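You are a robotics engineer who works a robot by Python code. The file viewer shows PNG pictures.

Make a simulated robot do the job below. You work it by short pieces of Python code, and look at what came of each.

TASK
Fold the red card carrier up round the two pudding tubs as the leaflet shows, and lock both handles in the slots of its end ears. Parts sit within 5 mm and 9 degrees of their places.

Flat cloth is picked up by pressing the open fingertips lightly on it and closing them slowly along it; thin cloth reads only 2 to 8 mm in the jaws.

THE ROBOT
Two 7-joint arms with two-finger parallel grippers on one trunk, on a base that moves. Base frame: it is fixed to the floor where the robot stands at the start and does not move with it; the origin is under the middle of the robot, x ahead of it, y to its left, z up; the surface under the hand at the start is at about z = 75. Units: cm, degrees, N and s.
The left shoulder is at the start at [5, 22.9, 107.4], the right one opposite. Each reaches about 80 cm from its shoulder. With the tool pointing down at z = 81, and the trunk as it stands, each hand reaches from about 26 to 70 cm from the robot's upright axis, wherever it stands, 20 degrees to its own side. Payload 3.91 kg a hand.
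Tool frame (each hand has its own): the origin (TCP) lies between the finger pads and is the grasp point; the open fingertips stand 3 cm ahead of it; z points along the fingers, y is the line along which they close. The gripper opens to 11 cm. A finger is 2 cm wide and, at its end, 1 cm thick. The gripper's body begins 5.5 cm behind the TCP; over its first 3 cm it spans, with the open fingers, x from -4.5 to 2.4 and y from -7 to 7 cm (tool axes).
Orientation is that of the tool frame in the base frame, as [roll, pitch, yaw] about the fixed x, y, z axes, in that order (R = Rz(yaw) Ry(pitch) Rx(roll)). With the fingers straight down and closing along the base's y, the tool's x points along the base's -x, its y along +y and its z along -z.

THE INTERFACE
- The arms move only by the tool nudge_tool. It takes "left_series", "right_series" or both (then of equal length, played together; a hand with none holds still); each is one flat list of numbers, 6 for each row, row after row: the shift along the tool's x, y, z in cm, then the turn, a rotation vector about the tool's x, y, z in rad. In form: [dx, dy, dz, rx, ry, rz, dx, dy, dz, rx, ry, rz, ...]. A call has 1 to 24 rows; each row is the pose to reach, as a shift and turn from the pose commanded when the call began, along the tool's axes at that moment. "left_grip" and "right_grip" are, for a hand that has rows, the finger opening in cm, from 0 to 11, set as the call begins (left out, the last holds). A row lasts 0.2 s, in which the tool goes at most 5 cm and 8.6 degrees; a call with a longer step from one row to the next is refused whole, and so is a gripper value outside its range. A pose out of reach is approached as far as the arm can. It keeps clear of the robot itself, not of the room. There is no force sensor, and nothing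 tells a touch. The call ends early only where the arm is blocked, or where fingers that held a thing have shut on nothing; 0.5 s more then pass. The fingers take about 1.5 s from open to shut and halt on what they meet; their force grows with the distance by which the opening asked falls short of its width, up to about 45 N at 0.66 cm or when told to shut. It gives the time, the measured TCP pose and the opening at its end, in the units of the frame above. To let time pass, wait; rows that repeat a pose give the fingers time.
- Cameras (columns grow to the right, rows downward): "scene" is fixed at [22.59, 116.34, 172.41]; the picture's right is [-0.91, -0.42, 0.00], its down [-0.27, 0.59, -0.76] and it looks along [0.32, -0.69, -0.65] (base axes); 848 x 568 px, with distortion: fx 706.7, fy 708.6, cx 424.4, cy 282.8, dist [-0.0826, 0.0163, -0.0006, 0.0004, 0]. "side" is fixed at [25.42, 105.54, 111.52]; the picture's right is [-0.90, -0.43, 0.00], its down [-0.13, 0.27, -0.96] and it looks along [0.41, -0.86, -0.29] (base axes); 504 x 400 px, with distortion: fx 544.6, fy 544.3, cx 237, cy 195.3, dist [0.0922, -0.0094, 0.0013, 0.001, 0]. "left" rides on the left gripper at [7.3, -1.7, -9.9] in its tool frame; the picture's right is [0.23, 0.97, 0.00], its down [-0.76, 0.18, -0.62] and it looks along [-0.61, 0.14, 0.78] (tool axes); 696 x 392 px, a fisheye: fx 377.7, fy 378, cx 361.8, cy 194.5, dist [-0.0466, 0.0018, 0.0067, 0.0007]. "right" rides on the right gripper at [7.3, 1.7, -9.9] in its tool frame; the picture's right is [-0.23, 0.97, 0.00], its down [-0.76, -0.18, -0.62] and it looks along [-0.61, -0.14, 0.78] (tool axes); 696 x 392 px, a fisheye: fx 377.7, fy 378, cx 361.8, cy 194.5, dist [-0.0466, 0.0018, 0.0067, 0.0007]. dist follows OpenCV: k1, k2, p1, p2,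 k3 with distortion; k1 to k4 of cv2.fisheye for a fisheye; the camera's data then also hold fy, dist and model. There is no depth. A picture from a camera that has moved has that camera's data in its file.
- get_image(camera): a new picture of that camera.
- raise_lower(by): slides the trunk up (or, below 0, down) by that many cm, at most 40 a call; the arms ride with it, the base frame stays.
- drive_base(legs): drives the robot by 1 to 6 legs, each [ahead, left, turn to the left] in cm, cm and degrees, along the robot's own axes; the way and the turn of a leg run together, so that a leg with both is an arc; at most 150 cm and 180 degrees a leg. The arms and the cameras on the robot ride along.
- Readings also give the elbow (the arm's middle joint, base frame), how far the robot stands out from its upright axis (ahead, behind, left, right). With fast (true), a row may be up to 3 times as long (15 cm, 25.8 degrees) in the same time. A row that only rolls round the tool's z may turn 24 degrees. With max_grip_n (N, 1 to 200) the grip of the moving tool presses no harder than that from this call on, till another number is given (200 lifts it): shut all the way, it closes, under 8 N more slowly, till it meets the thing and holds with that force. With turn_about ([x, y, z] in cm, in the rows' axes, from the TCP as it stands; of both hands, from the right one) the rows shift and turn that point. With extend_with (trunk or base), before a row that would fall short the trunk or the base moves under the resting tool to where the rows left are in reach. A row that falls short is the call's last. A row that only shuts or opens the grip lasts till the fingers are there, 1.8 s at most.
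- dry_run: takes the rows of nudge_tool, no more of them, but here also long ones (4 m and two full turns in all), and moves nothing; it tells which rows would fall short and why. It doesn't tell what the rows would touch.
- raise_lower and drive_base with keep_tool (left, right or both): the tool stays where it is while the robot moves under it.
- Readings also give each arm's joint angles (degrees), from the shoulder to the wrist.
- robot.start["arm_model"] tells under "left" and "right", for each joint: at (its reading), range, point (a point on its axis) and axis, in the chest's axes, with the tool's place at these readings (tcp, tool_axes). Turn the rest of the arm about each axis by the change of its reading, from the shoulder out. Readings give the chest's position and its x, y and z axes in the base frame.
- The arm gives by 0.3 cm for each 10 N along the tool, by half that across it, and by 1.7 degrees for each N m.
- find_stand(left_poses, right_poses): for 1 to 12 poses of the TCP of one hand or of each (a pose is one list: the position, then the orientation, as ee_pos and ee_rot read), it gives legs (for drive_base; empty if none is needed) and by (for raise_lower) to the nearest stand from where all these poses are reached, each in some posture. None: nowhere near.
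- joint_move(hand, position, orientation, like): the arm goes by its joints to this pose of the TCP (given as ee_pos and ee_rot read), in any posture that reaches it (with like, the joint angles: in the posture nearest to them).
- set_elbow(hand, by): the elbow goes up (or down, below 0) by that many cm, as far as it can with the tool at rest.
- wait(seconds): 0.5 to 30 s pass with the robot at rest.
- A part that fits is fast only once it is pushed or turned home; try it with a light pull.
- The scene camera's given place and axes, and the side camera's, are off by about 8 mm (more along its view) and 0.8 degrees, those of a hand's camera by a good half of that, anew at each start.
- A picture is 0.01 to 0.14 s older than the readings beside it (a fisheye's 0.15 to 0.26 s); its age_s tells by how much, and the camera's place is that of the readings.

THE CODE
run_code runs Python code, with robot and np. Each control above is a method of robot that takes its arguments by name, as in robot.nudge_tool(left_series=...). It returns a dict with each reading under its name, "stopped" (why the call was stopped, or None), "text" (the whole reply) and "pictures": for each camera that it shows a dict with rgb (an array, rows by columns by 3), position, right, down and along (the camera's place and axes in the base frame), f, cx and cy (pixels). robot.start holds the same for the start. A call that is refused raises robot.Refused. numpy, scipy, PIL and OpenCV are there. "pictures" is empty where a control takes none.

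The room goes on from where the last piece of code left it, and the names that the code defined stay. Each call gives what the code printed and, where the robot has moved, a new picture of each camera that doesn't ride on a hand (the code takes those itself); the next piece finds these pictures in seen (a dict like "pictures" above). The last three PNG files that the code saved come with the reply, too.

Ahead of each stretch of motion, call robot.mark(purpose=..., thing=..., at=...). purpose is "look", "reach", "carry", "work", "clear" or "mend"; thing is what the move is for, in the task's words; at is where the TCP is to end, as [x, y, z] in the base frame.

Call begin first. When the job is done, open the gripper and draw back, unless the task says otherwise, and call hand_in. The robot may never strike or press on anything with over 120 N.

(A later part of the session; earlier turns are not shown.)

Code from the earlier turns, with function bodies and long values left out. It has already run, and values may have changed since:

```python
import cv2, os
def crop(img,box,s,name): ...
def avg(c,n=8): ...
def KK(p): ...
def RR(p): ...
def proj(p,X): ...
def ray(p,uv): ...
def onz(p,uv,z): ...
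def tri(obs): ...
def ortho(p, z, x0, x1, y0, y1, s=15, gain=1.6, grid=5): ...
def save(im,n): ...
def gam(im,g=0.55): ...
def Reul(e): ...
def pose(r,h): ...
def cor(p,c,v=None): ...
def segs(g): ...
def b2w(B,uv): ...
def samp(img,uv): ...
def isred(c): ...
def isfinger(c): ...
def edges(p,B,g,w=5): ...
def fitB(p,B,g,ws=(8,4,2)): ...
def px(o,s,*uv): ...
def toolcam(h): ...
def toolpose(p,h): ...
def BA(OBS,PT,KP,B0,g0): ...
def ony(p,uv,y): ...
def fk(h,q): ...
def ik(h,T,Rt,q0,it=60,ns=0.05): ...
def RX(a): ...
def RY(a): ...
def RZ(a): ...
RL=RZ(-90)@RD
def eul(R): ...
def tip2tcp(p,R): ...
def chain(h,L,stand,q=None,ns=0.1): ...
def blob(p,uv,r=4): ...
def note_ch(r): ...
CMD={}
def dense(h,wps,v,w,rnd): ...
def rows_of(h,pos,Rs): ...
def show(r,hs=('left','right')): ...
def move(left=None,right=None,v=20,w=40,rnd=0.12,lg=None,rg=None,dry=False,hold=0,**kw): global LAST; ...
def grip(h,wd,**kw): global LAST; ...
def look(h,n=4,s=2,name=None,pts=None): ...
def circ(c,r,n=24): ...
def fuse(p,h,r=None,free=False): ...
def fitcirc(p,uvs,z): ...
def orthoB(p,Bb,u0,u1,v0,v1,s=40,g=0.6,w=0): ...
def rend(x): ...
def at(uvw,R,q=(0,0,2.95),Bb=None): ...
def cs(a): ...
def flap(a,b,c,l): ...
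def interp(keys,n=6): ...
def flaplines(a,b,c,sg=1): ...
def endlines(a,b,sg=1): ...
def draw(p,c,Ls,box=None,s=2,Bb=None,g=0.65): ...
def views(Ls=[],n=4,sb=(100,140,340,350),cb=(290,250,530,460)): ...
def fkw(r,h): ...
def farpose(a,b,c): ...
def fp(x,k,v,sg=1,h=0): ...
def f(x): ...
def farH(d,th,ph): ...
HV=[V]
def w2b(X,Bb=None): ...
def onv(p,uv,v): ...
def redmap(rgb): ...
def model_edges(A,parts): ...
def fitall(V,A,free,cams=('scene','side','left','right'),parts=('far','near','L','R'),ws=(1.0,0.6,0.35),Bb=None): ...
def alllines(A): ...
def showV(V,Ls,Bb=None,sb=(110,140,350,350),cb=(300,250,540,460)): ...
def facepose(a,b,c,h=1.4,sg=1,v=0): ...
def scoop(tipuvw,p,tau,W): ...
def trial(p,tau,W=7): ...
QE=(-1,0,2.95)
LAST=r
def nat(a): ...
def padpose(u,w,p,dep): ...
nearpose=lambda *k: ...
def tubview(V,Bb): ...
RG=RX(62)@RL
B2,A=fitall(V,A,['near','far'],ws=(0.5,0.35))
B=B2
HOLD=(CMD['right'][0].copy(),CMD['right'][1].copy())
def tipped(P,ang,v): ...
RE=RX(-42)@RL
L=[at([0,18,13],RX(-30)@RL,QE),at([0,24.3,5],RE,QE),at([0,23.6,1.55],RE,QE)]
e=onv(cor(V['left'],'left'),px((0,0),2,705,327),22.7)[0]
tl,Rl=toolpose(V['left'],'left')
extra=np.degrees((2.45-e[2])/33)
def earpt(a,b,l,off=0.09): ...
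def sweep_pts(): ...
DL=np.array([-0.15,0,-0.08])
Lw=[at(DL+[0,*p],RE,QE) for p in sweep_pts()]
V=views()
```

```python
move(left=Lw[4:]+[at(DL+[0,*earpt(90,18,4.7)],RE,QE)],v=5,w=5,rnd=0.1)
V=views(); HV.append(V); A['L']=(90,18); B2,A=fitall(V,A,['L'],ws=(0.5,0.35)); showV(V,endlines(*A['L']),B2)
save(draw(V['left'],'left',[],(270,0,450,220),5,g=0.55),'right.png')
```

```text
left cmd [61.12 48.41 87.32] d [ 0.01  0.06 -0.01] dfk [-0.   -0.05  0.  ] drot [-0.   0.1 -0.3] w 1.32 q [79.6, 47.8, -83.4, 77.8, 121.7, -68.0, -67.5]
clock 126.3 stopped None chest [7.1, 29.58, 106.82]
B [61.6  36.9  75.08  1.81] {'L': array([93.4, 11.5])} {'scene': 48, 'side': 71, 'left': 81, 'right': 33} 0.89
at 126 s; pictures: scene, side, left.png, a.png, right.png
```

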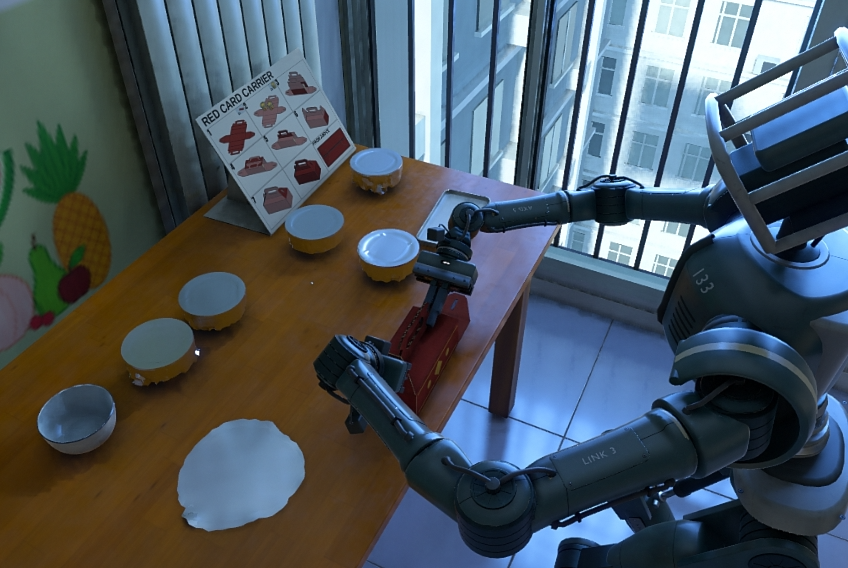

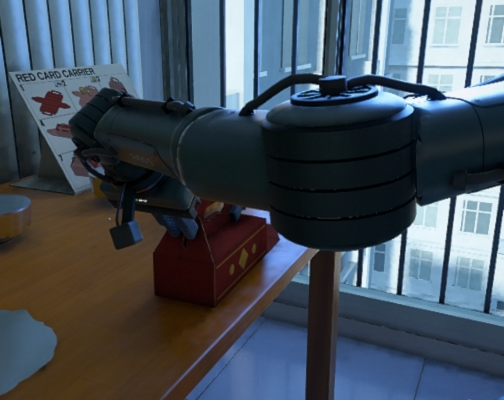

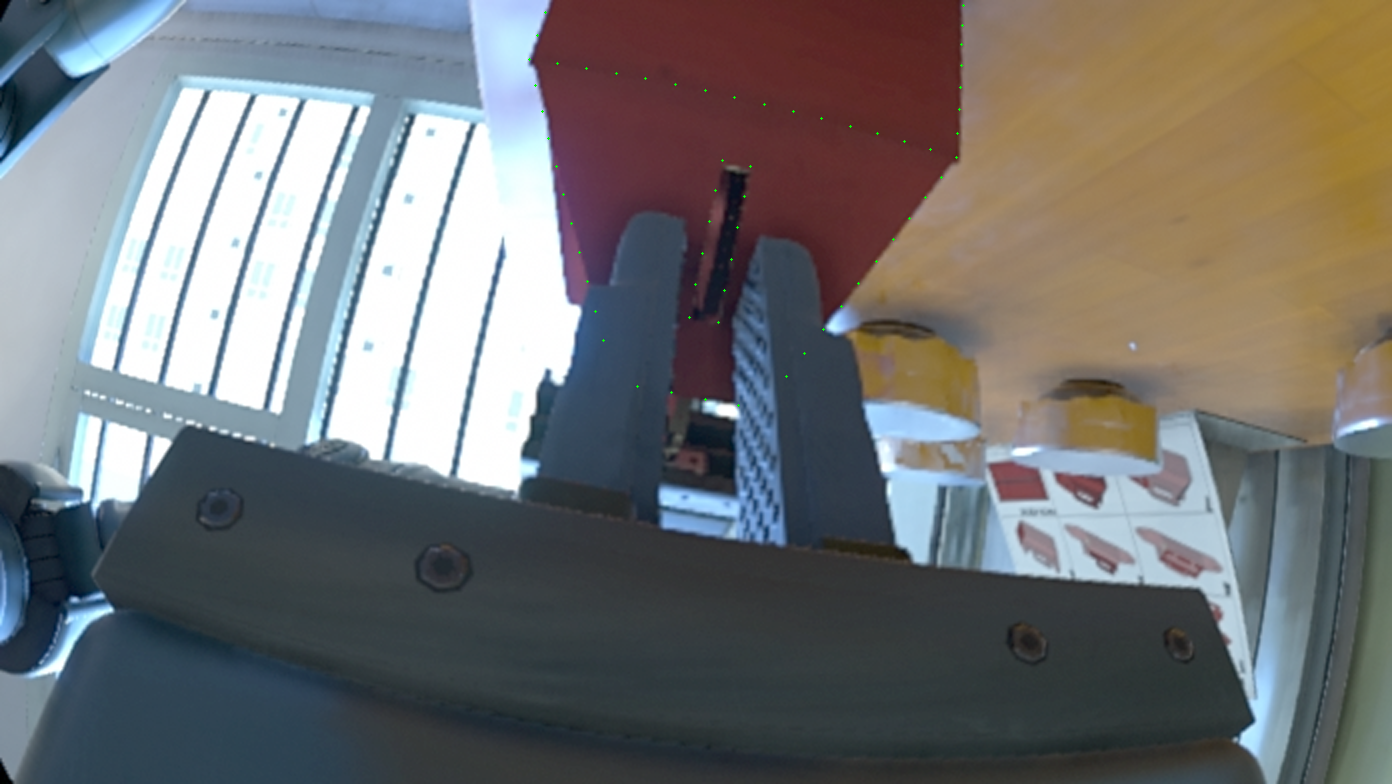

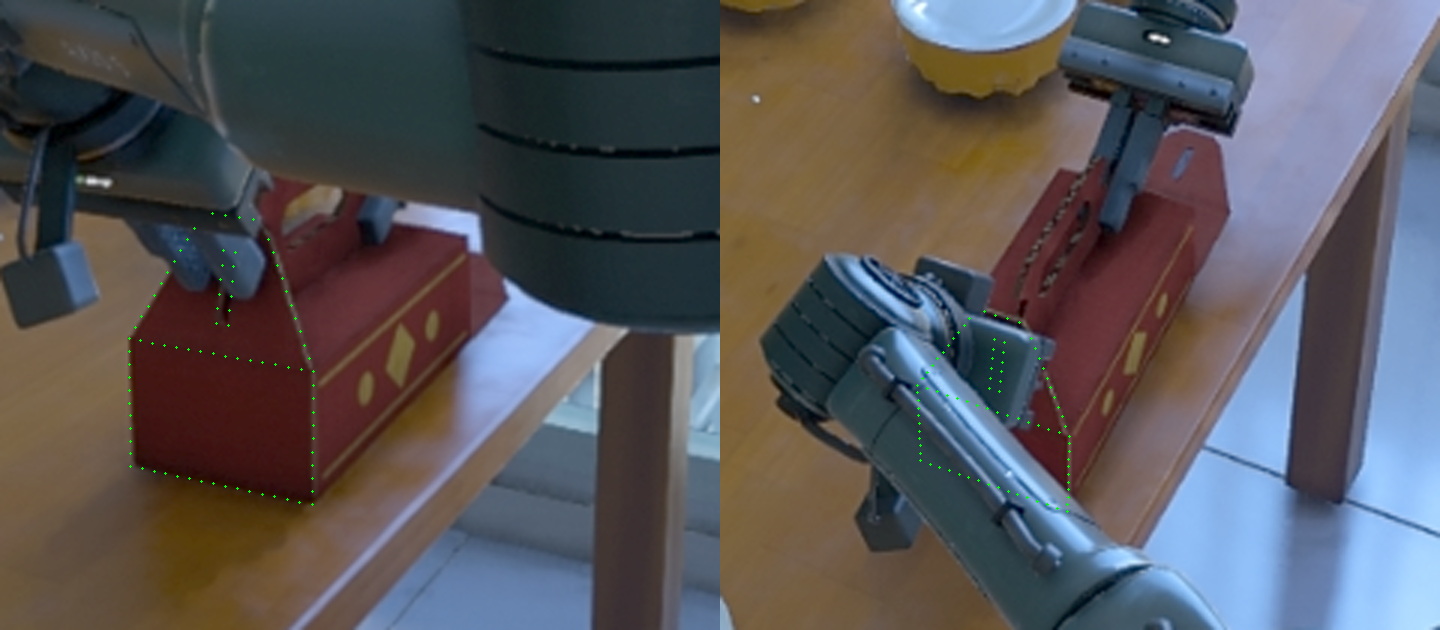

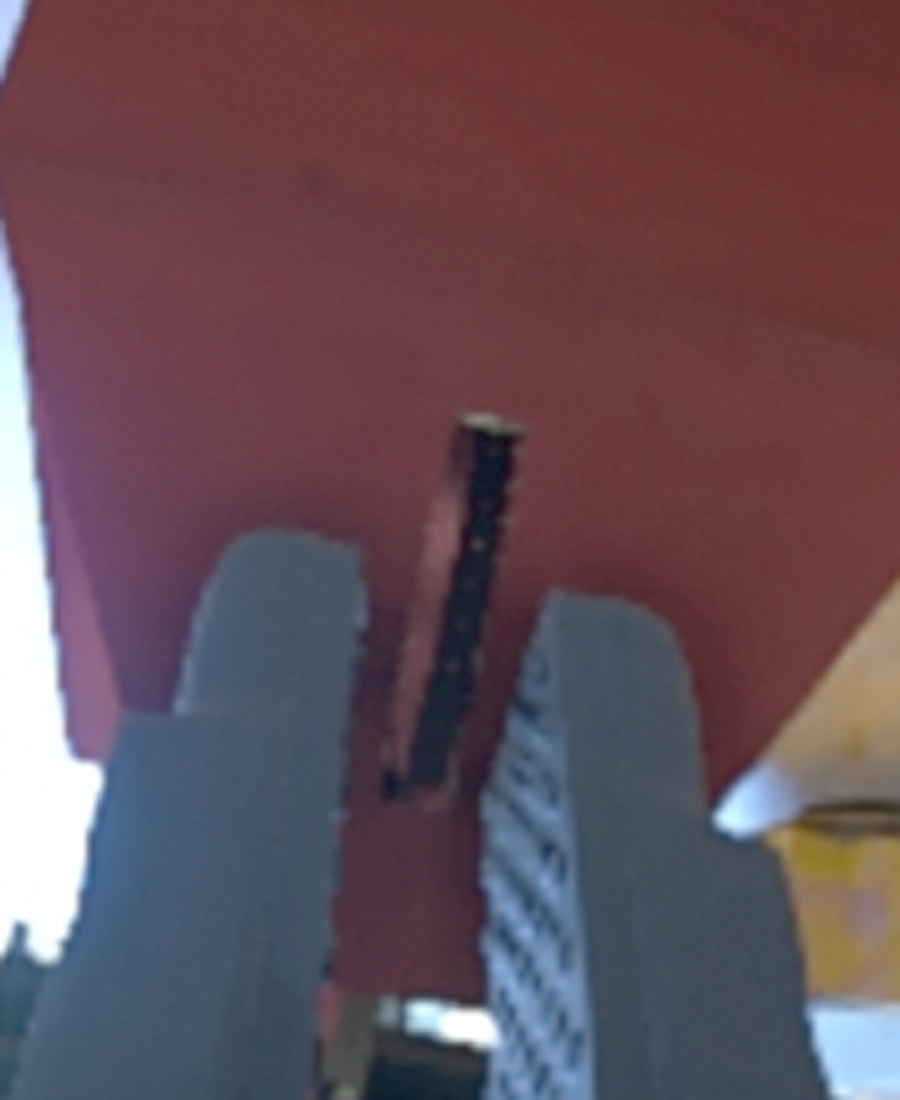

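```python
def earview(p,Bb,a,b,sg=1,s=100,off=0.09,g=0.5,ur=2.5):
    us=np.arange(-ur,ur,1/s); ls=np.arange(6.8,-0.3,-1/s); U,Lq=np.meshgrid(us,ls); q=np.array([10.2,0])+6.3*cs(a)+off*cs(a+b-90)+Lq.ravel()[:,None]*cs(a+b)
    uv=proj(p,b2w(Bb,np.c_[U.ravel(),sg*q[:,0],q[:,1]])).astype(np.float32)
    im=gam(cv2.remap(p['rgb'],uv[:,0].reshape(U.shape),uv[:,1].reshape(U.shape),cv2.INTER_CUBIC),g)
    for l in range(7):
        cv2.putText(im,str(l),(2,int((6.8-l)*s)+4),0,0.5,(255,255,255),1)
        for u in (-1,-0.5,0,0.5,1): cv2.circle(im,(int((u+ur)*s),int((6.8-l)*s)),1,(0,255,255),-1)
    return im
pl=cor(fuse(avg('left',16),'left'),'left'); print(w2b(pl['position'],B2))
save(earview(pl,B2,*A['L'],s=140),'b.png')
```

```text
[[-1.4204856  23.29532903 14.77435516]]
at 126 s; pictures: b.png
```

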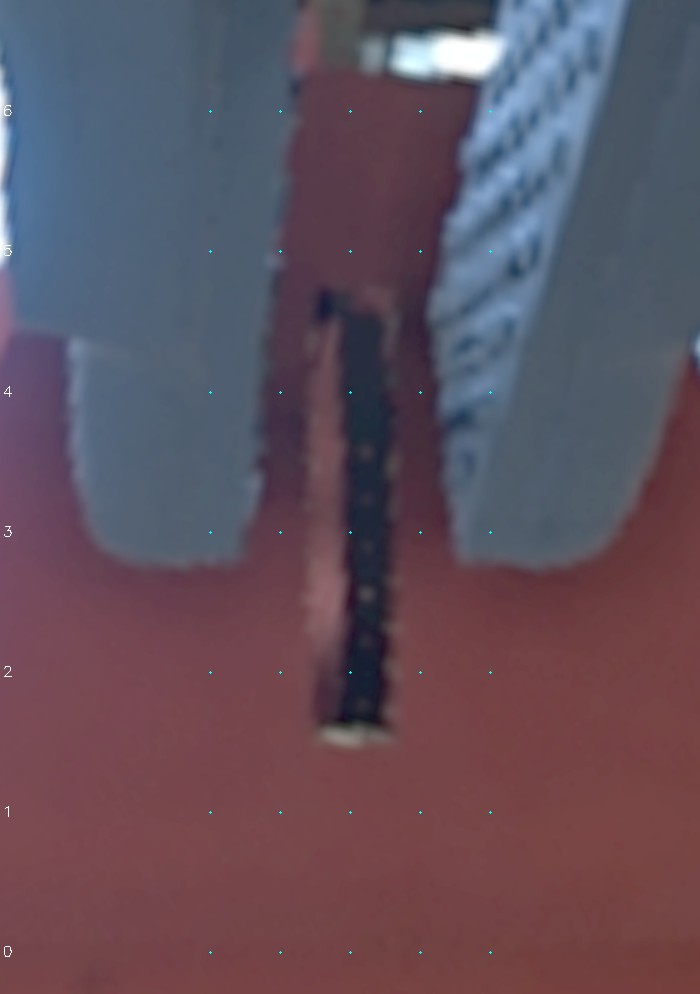

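```python
UX=RZ(B[3])[:,0]
robot.mark(purpose='work',thing='left end ear onto the handles',at=at([0,*earpt(90,49,4.7)],RE,QE)[0].tolist())
HOLD=(HOLD[0]-0.16*UX+[0,0,-0.05],HOLD[1]); DL=np.array([-0.08,0,0])
move(right=[HOLD],left=[at(DL+[0,*earpt(90,22,4.7)],RE,QE)],v=2,rnd=0.03)
pl=cor(fuse(avg('left',8),'left'),'left'); a=earview(pl,B2,93,16,s=100)
move(left=[at(DL+[0,*earpt(90,b,4.7)],RE,QE) for b in (30,38)],v=2,rnd=0.06)
V=views(); HV.append(V); A['L']=(93,33); B2,A=fitall(V,A,['L'],ws=(0.5,0.35)); showV(V,endlines(*A['L']),B2)
save(np.hstack([a,earview(cor(V['left'],'left'),B2,*A['L'],s=100)]),'right.png')
```

```text
left cmd [61.2  48.1  87.29] d [ 0.11 -0.   -0.11] dfk [ 0.14  0.03 -0.02] drot [-0.   0.1 -0.3] w 1.33 q [79.6, 47.3, -83.4, 77.4, 121.5, -67.8, -67.4]
right cmd [61.69 29.28 83.65] d [0.06 0.03 0.17] dfk [ 0.13 -0.12  0.15] drot [ 0.1 -0.3 -0. ] w 0.34 q [61.6, 25.6, -67.1, 69.3, -60.5, 57.3, -71.1]
clock 127.2 stopped None chest [7.11, 29.57, 106.82]
left cmd [61.23 46.96 86.66] d [ 0.05 -0.08 -0.01] dfk [ 0.06 -0.03 -0.  ] drot [-0.   0.1 -0.3] w 1.32 q [80.0, 46.2, -85.2, 77.8, 121.8, -65.9, -66.9]
clock 128.5 stopped None chest [7.02, 29.41, 106.83]
B [61.5  37.08 75.08  1.83] {'L': array([90.7, 33.8])} {'scene': 54, 'side': 59, 'left': 44, 'right': 33} 0.82
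at 129 s; pictures: scene, side, left.png, a.png, right.png
```

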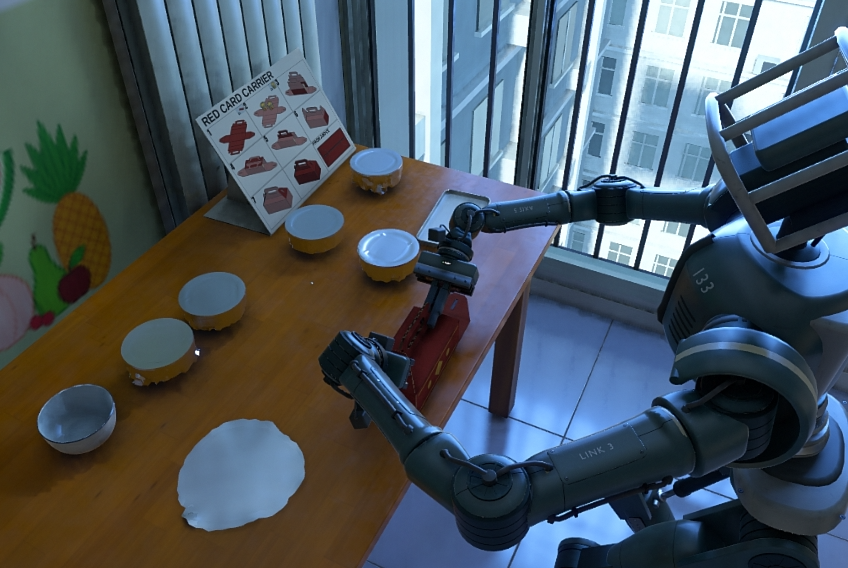

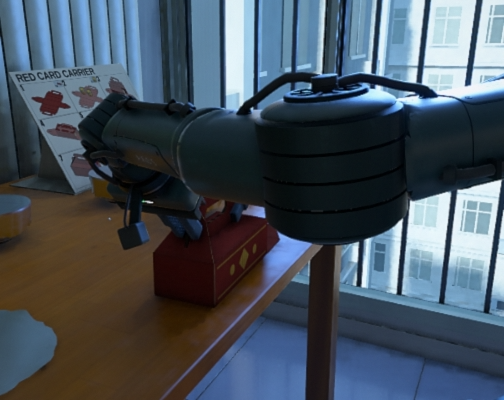

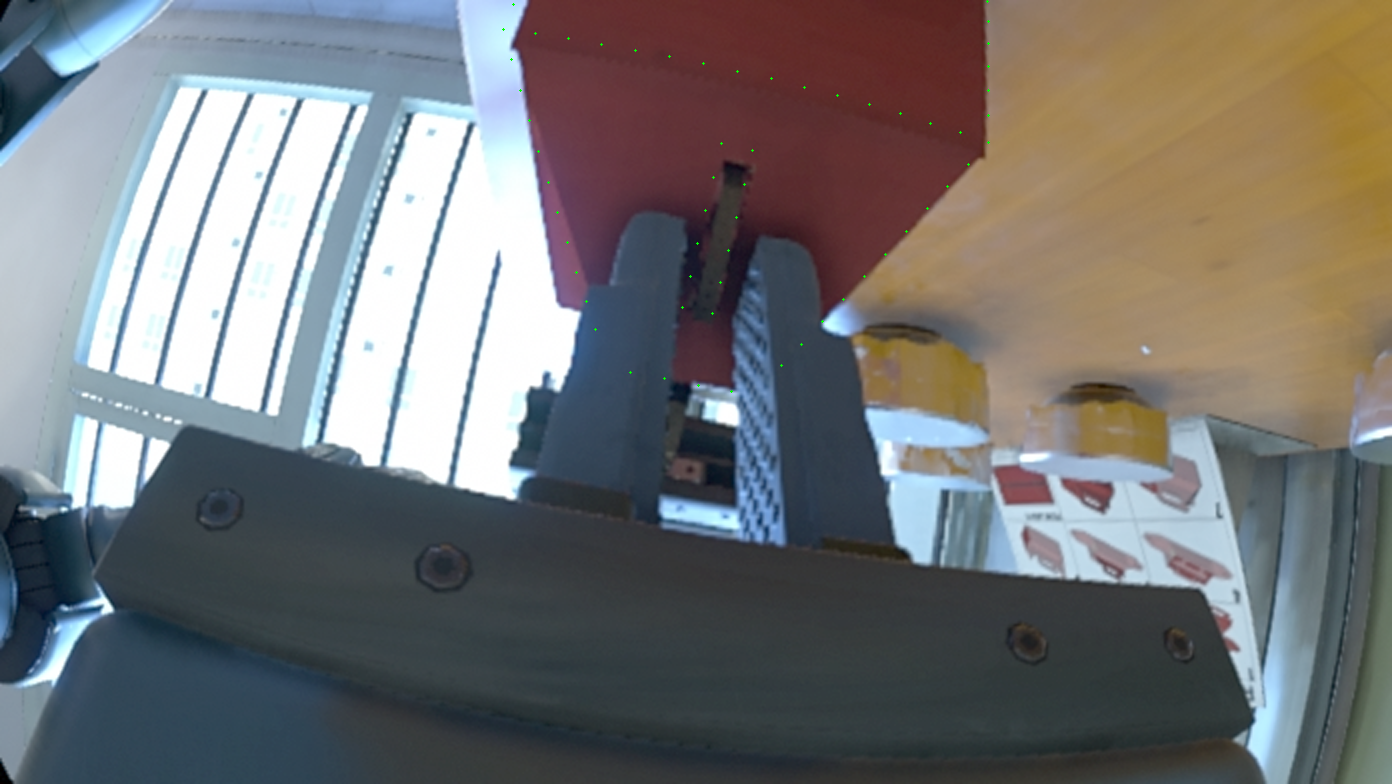

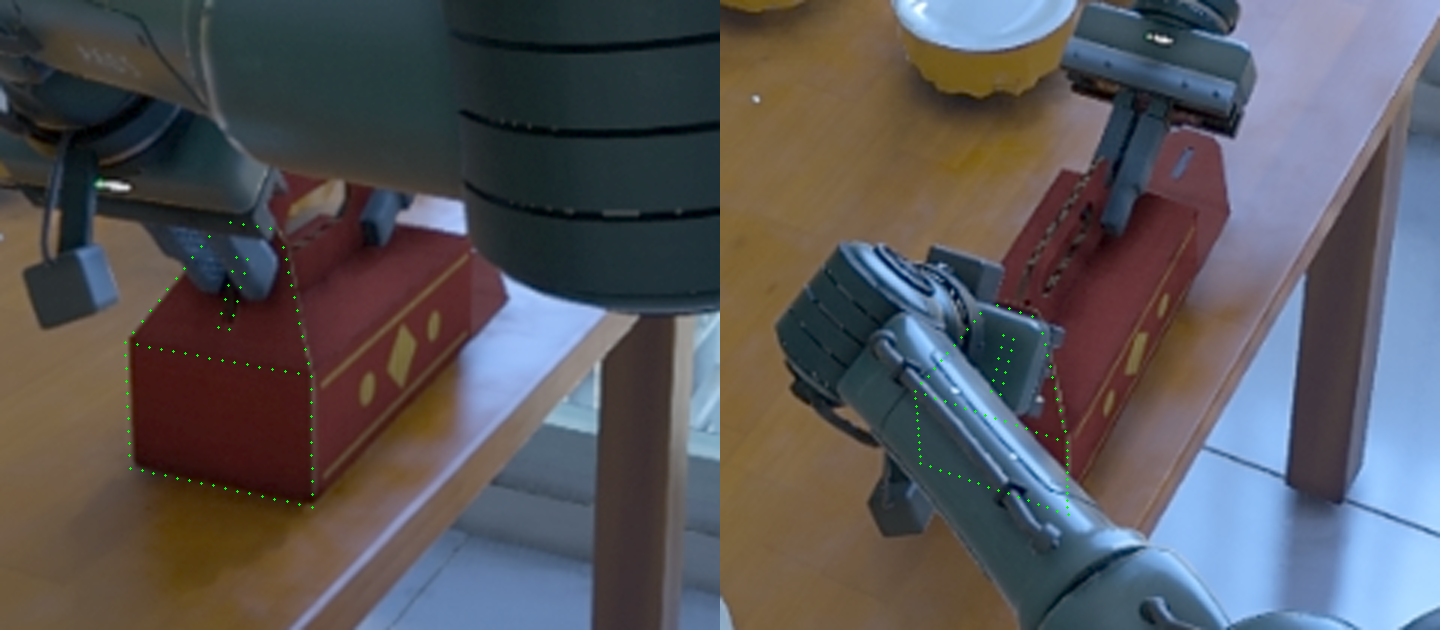

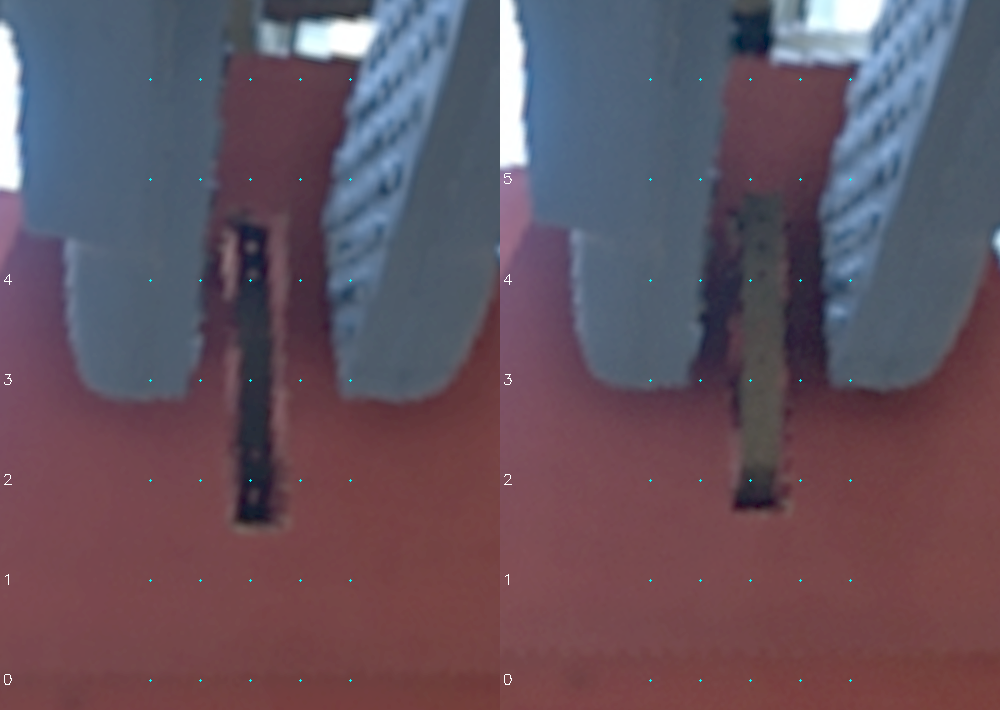

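```python
move(left=[at(DL+[0,*earpt(90,b,4.7)],RE,QE) for b in (45,52)],v=1.5,rnd=0.06)
V=views(); HV.append(V); A['L']=(92,47); showV(V,endlines(*A['L']))
t,R=toolpose(V['left'],'left'); print('along',(t-CMD['left'][0])@R, w2b(t+R@QE)); show(LAST,['right'])
```

```text
left cmd [61.26 46.13 85.87] d [0.07 0.5  0.56] dfk [0.15 0.32 0.44] drot [-0.1 -0.1 -0. ] w 1.33 q [79.4, 45.7, -85.0, 77.8, 121.4, -65.0, -66.6]
clock 129.9 stopped None chest [6.97, 29.43, 106.84]
along [-0.07770837  0.09166504 -0.62260894] [[0.01228937 6.90831676 9.78466911]]
right cmd [61.69 29.28 83.65] d [ 0.03 -0.01  0.14] dfk [ 0.13 -0.16  0.07] drot [ 0.1 -0.2 -0.1] w 0.34 q [61.5, 25.6, -67.1, 69.2, -60.4, 57.3, -71.3]
clock 129.9 stopped None chest [6.97, 29.43, 106.84]
at 130 s; pictures: scene, side, left.png, right.png, a.png
```

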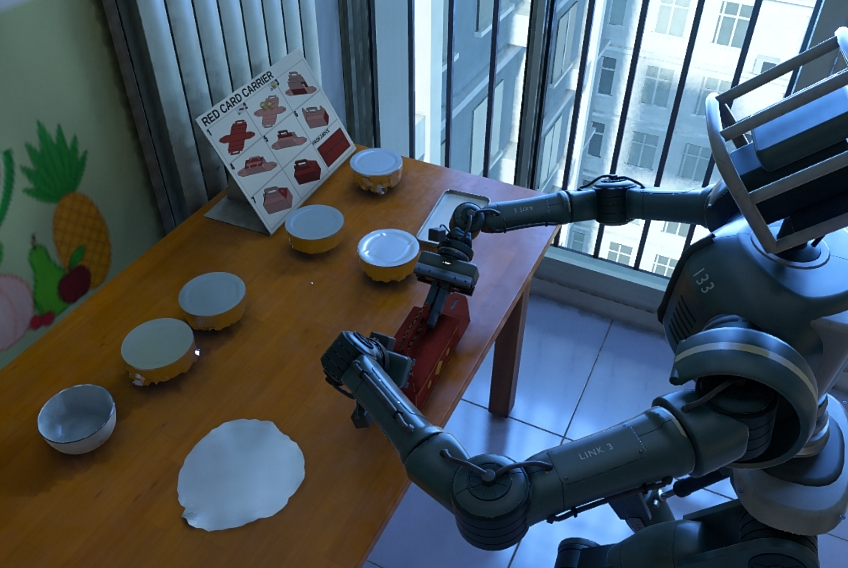

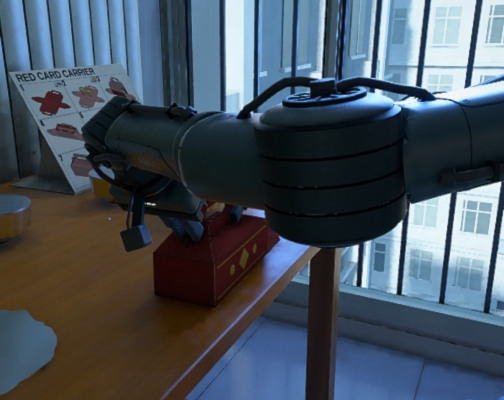

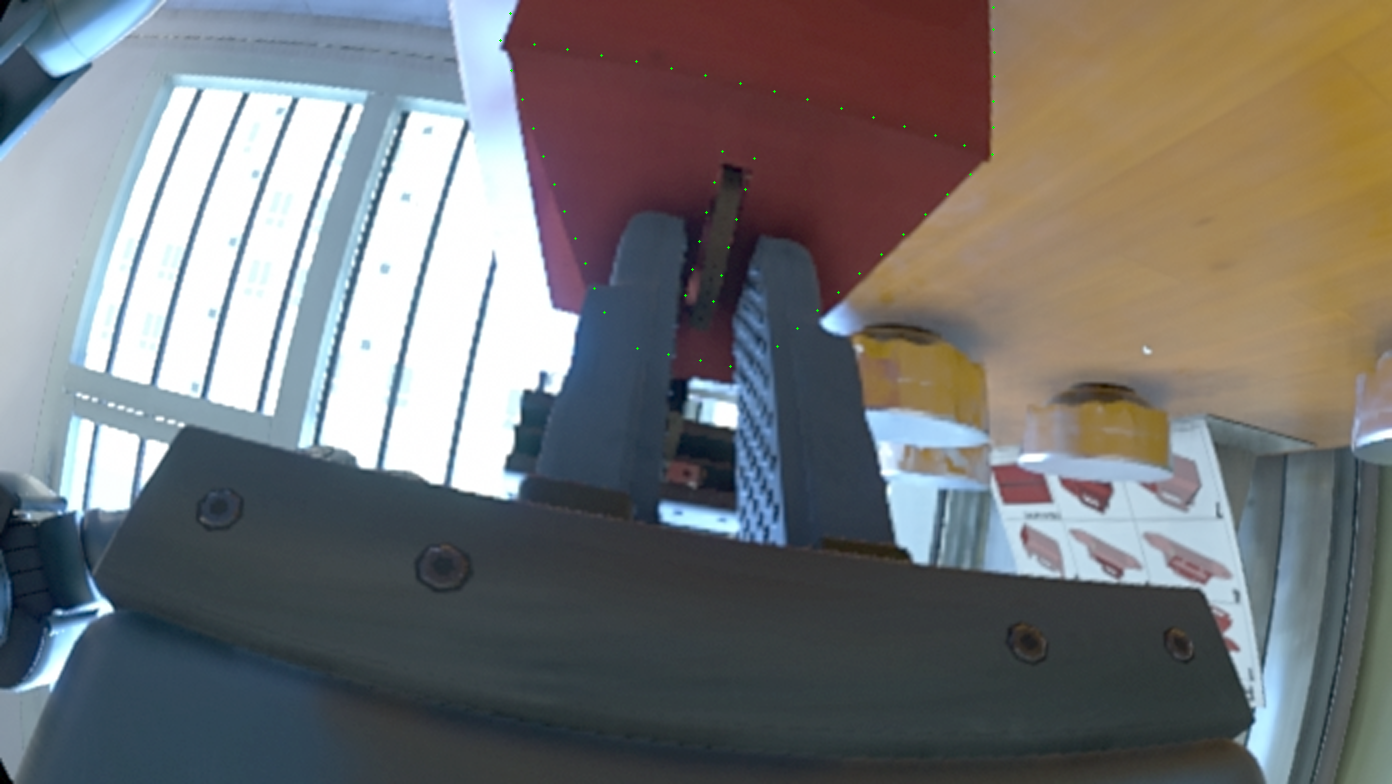

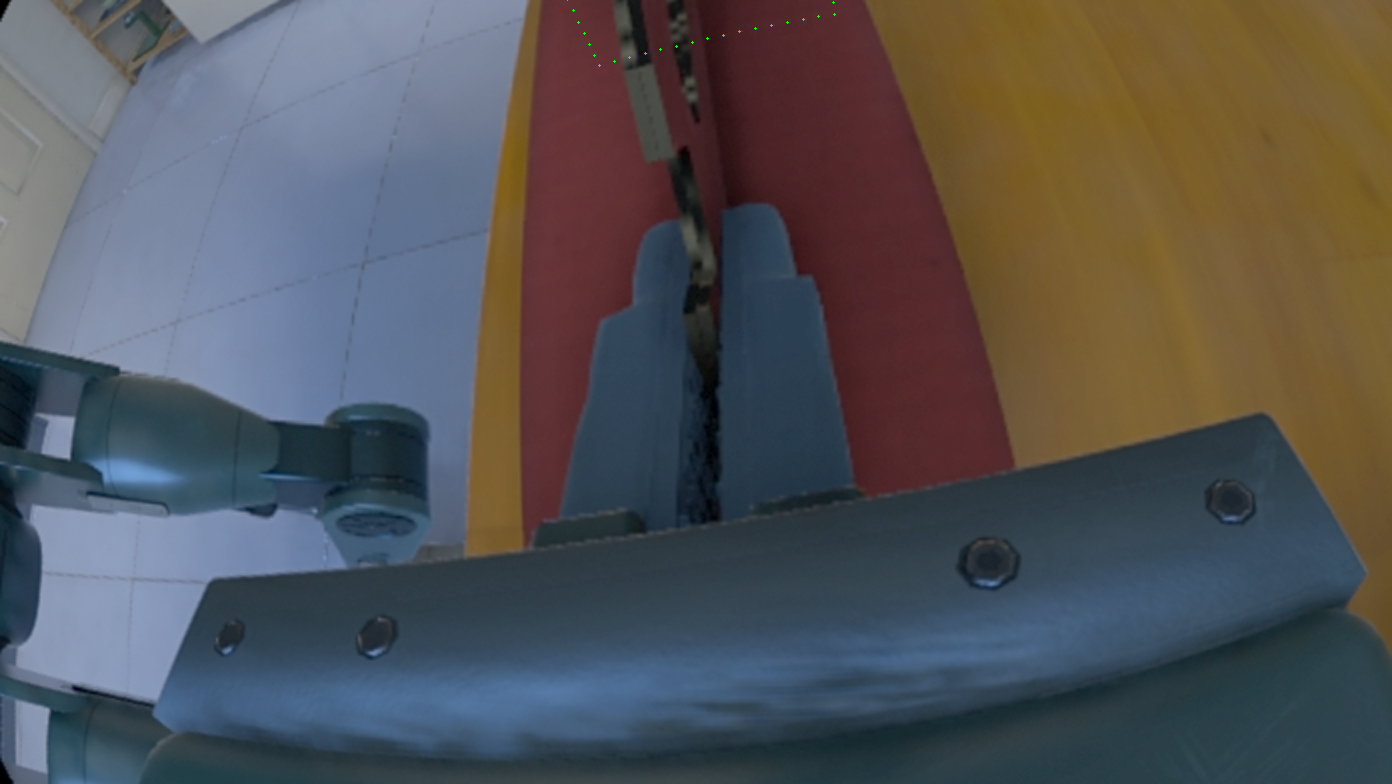

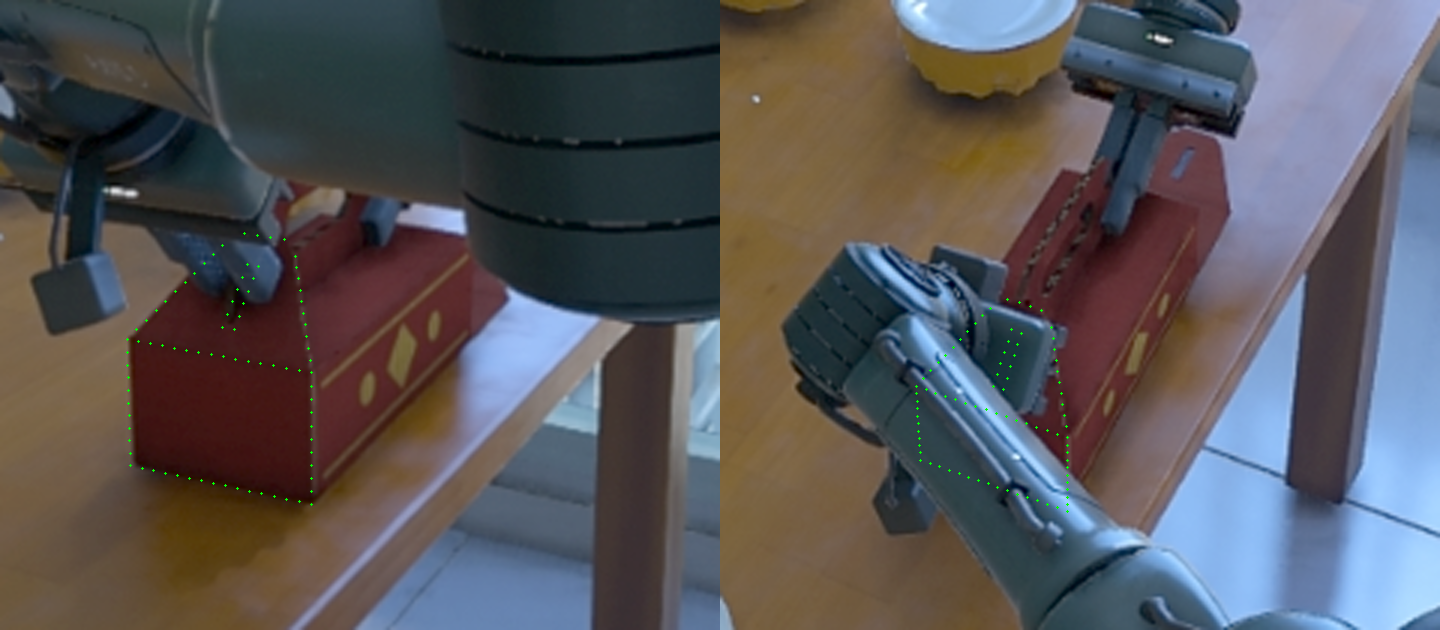

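```python
def onu(p,uv,u):
    d=ray(p,uv)@RZ(B[3]); o=w2b(p['position'])[0]; return o+d*((u-o[0])/d[:,0])[:,None]
lc=cor(V['left'],'left'); sd=cor(V['side'],'side'); rc=cor(V['right'],'right')
print('corners',onu(lc,px((0,0),2,502,48),-4.7),onu(lc,px((0,0),2,990,160),4.7))
for v in (9.9,10.1,10.3): print(onv(lc,[px((0,0),2,502,48),px((0,0),2,990,160)],v).round(2))
for v in (5.4,5.7,6.0): print('tip',onv(lc,px((0,0),2,702,380),v).round(2))
print('hook peak',onv(lc,px((0,0),2,698,328),7.95).round(2),'slot lo',onv(lc,px((0,0),2,735,166),9.1).round(2))
print('bar R corner',onv(rc,px((0,0),2,660,160),-6.3).round(2),onv(rc,px((0,0),2,640,66),-5.45).round(2))
save(draw(avg('side',12),'side',[],(140,190,260,310),9,g=0.5),'a.png')
save(draw(avg('left',12),'left',[],(290,60,430,260),6,g=0.5),'left.png')
```

```text
corners [[-4.7         9.80347134  6.34835027]] [[4.7        9.90166162 6.38560402]]
[[-4.67  9.9   6.41]
 [ 4.7   9.9   6.38]]
[[-4.62 10.1   6.54]
 [ 4.59 10.1   6.51]]
[[-4.56 10.3   6.67]
 [ 4.49 10.3   6.64]]
tip [[ 0.45  5.4  10.87]]
tip [[ 0.41  5.7  10.92]]
tip [[ 0.38  6.   10.98]]
hook peak [[-0.08  7.95 10.39]] slot lo [[-0.05  9.1   7.54]]
bar R corner [[-0.04 -6.3  11.7 ]] [[ 1.000e-02 -5.450e+00  1.268e+01]]
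at 130 s; pictures: a.png, left.png
```

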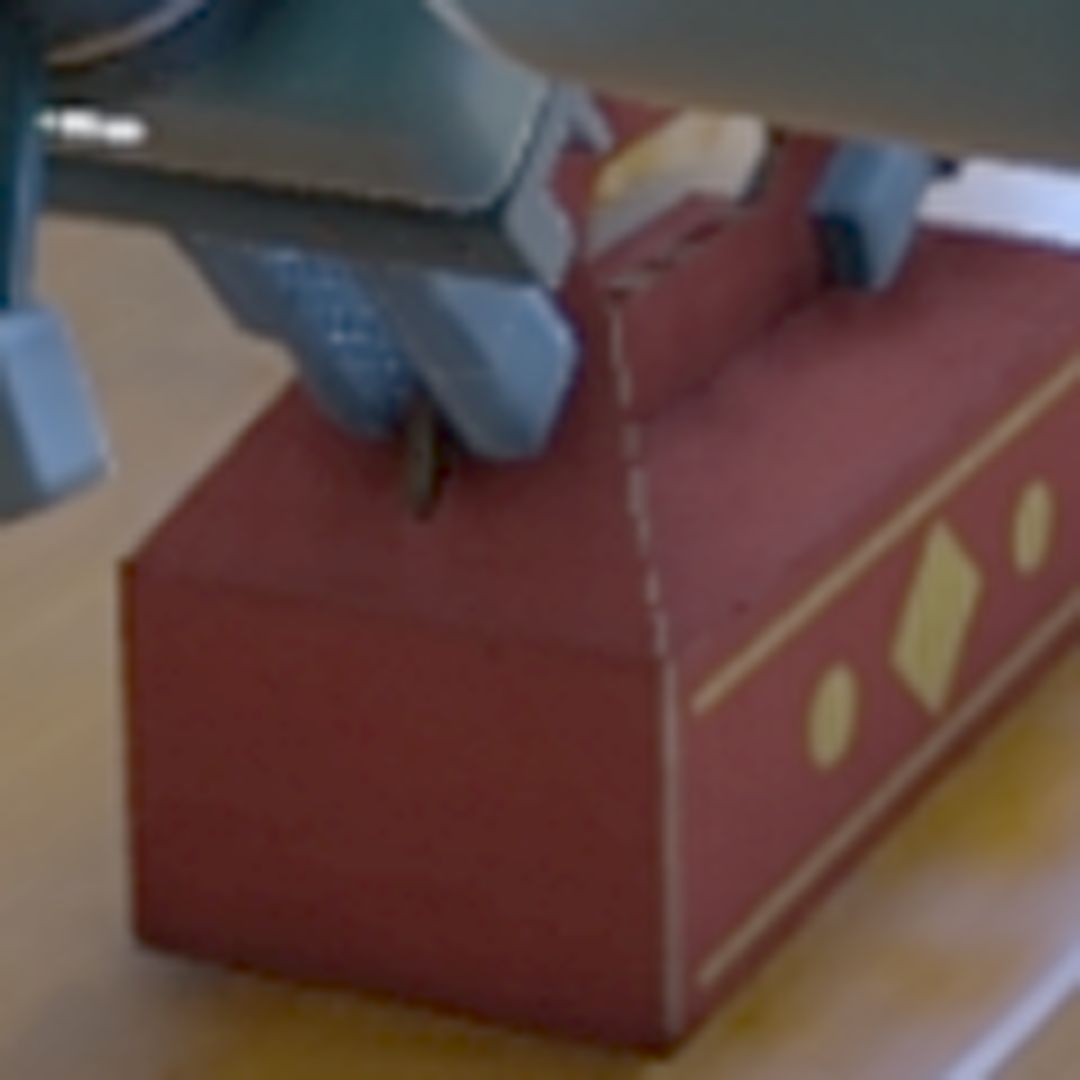

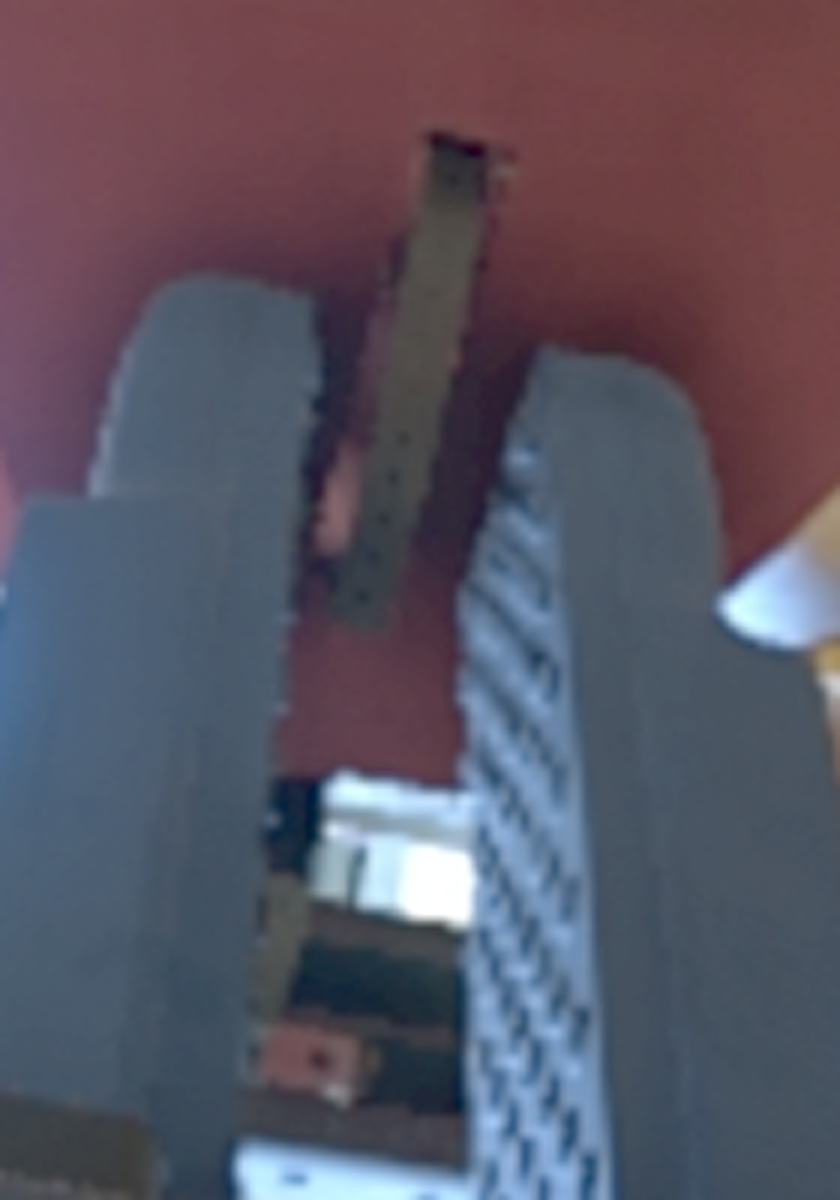

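```python
t,R=CMD['left']
robot.mark(purpose='clear',thing='left end ear of the red card carrier',at=(t-3*R[:,2]).tolist())
move(left=[(t-2.6*R[:,2],R)],v=2.5,rnd=0.08)
V=views(); HV.append(V); A['L']=(93,42); showV(V,endlines(*A['L']))
```

```text
left cmd [61.21 47.87 87.8 ] d [0.2  0.17 0.07] dfk [ 0.13  0.07 -0.  ] drot [ 0.   0.  -0.1] w 1.33 q [80.4, 47.3, -83.8, 77.7, 121.9, -67.8, -66.9]
clock 131.8 stopped None chest [7.02, 29.4, 106.83]
at 132 s; pictures: scene, side, left.png, right.png, a.png
```

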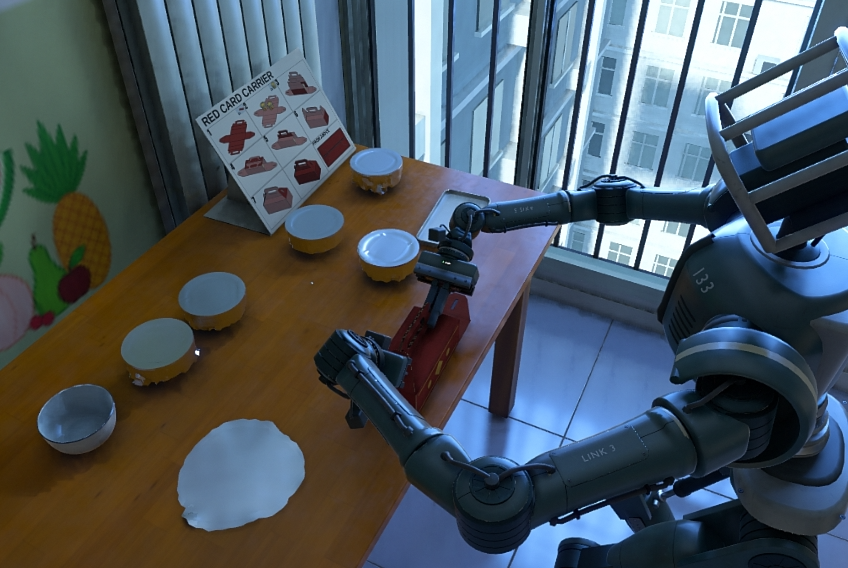

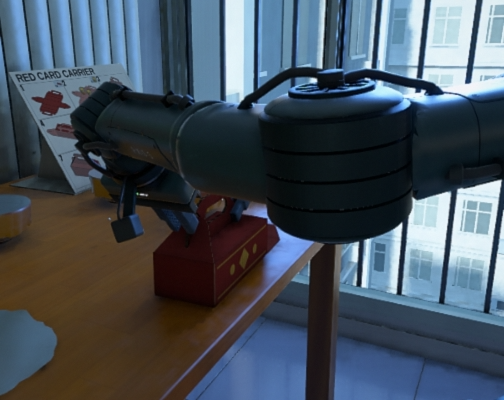

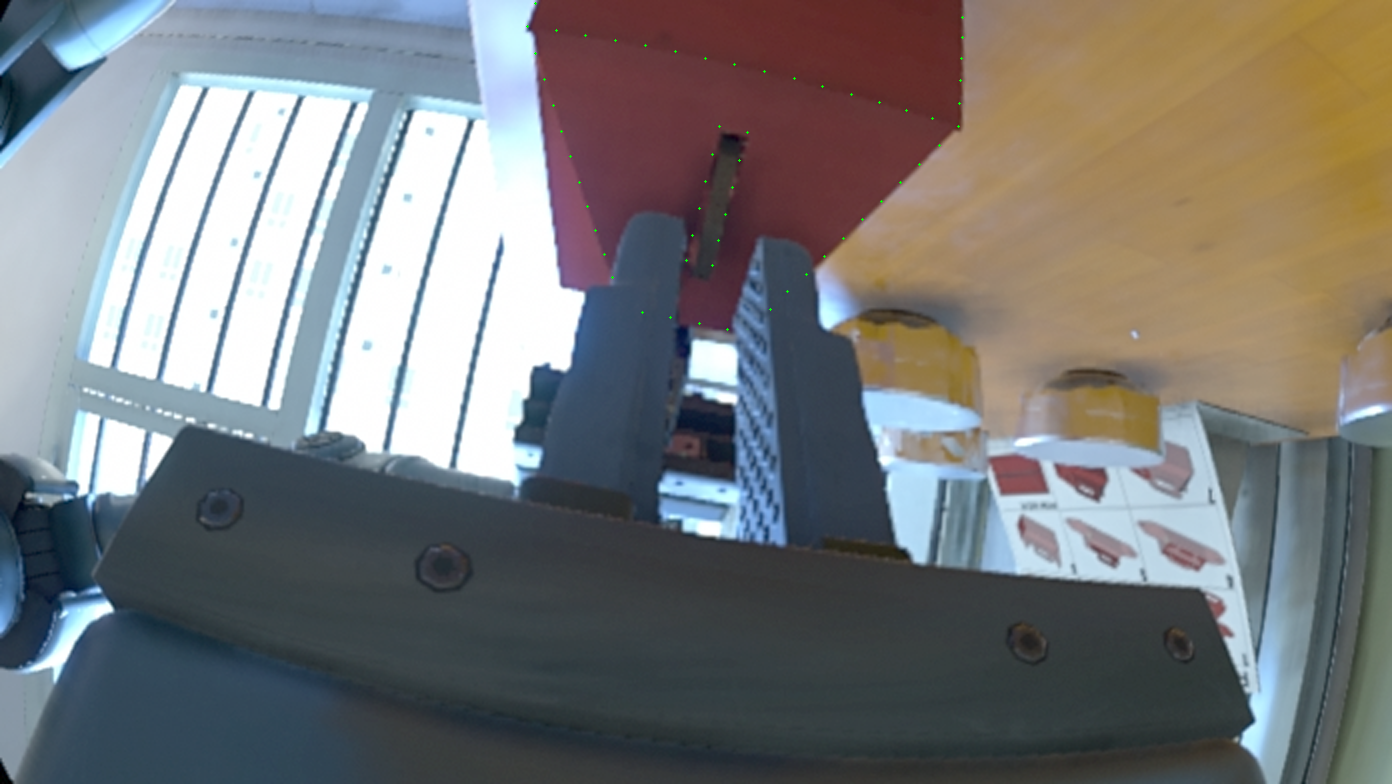

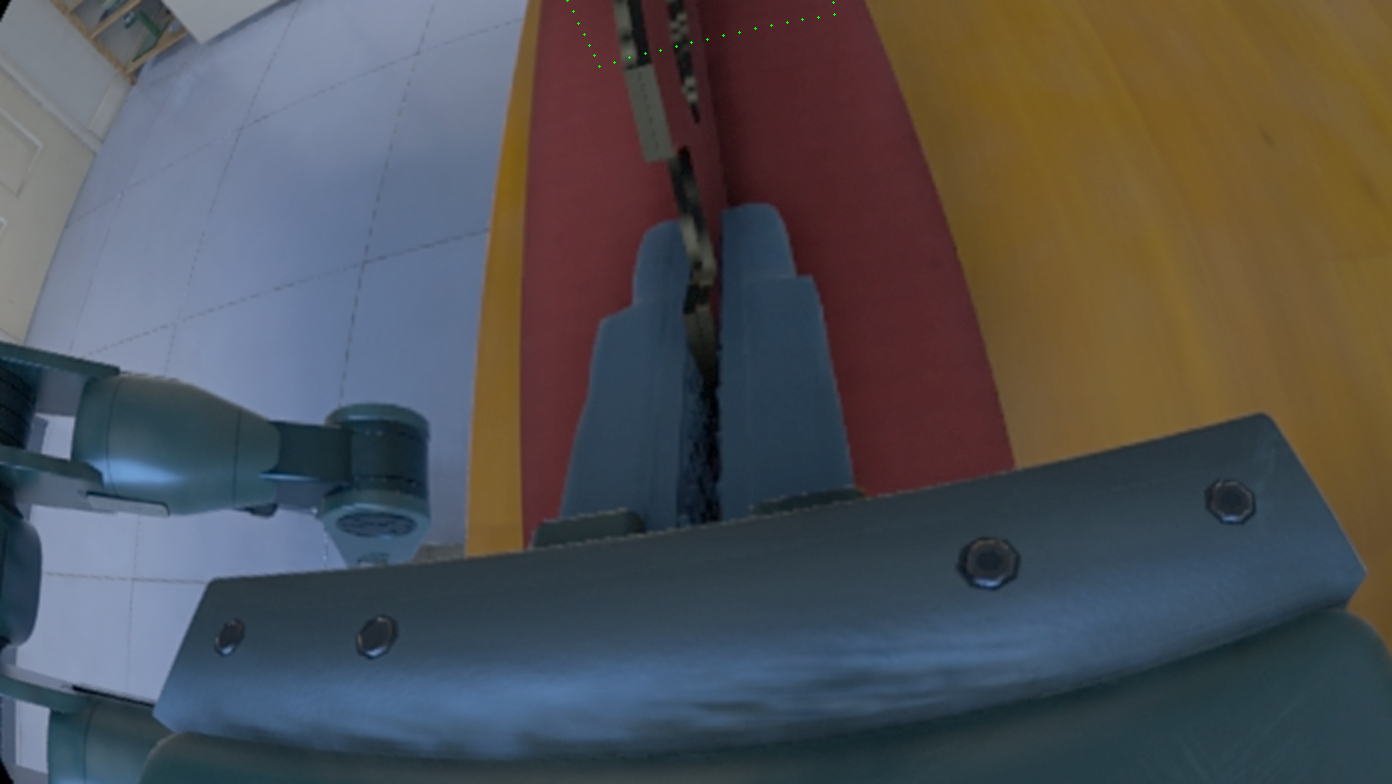

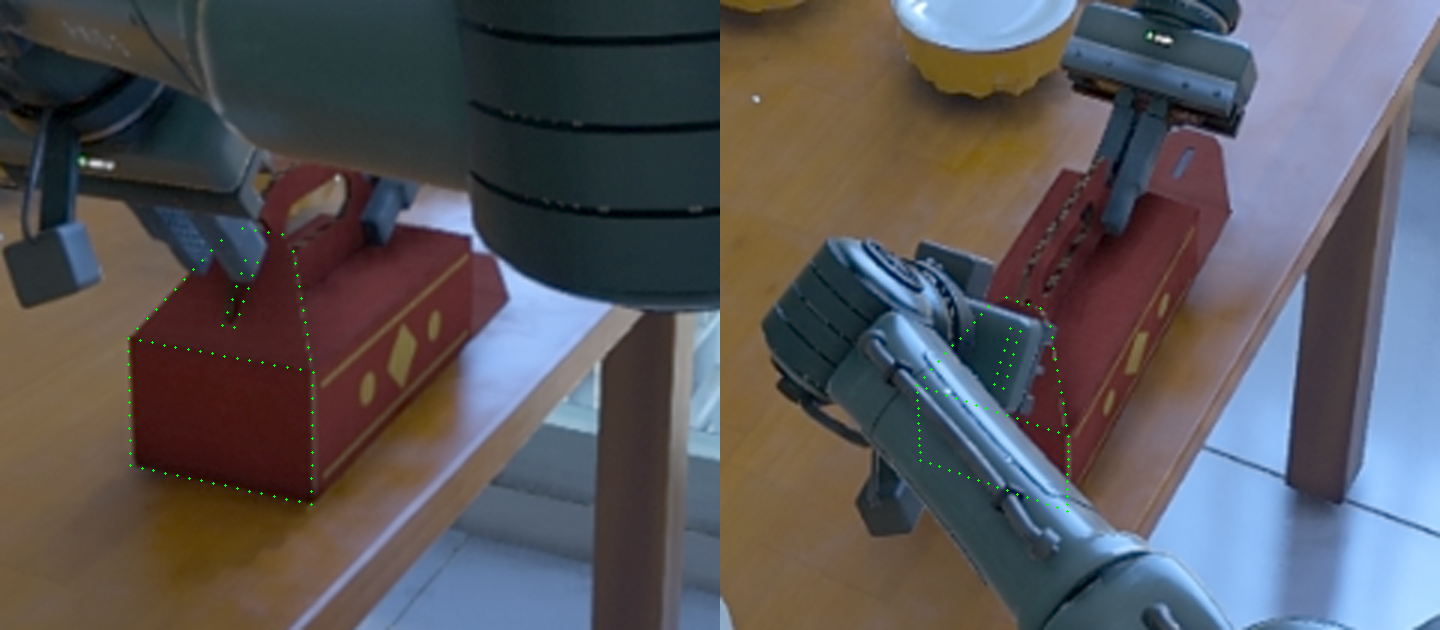

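```python
RH=RX(-30)@RL
uh=w2b(toolpose(V['right'],'right')[0])[0][0]; print(uh)
ux=uh-0.1
L=[at([ux,6.8,12.6],RX(-38)@RL),at([ux,2.8,12.8],RH),at([ux,-0.5,7.7],RH)]
robot.mark(purpose='reach',thing='both handles of the red card carrier',at=L[-1][0].tolist())
move(left=L,dry=True)
move(left=L,v=7,w=25,lg=2.6)
grip('left',0,max_grip_n=42)
V=views(); HV.append(V); showV(V,[])
```

```text
-0.034339449212277044
6 rows; every row is in reach
left cmd [61.45 37.84 85.33] d [ 0.21 -0.03 -0.05] dfk [ 0.19 -0.13  0.03] drot [-0.   0.2 -0.2] w 2.61 q [85.2, 32.0, -91.5, 77.7, 109.2, -64.1, -48.9]
clock 134.7 stopped None chest [7.05, 29.41, 106.76]
left cmd [61.45 37.84 85.33] d [0.18 0.01 0.16] dfk [0.2  0.02 0.03] drot [ 0.  -0.1 -0.1] w 0.32 q [85.2, 32.3, -91.5, 78.0, 109.0, -63.9, -48.8]
clock 135.5 stopped None chest [7.04, 29.42, 106.76]
at 136 s; pictures: scene, side, left.png, right.png, a.png
```

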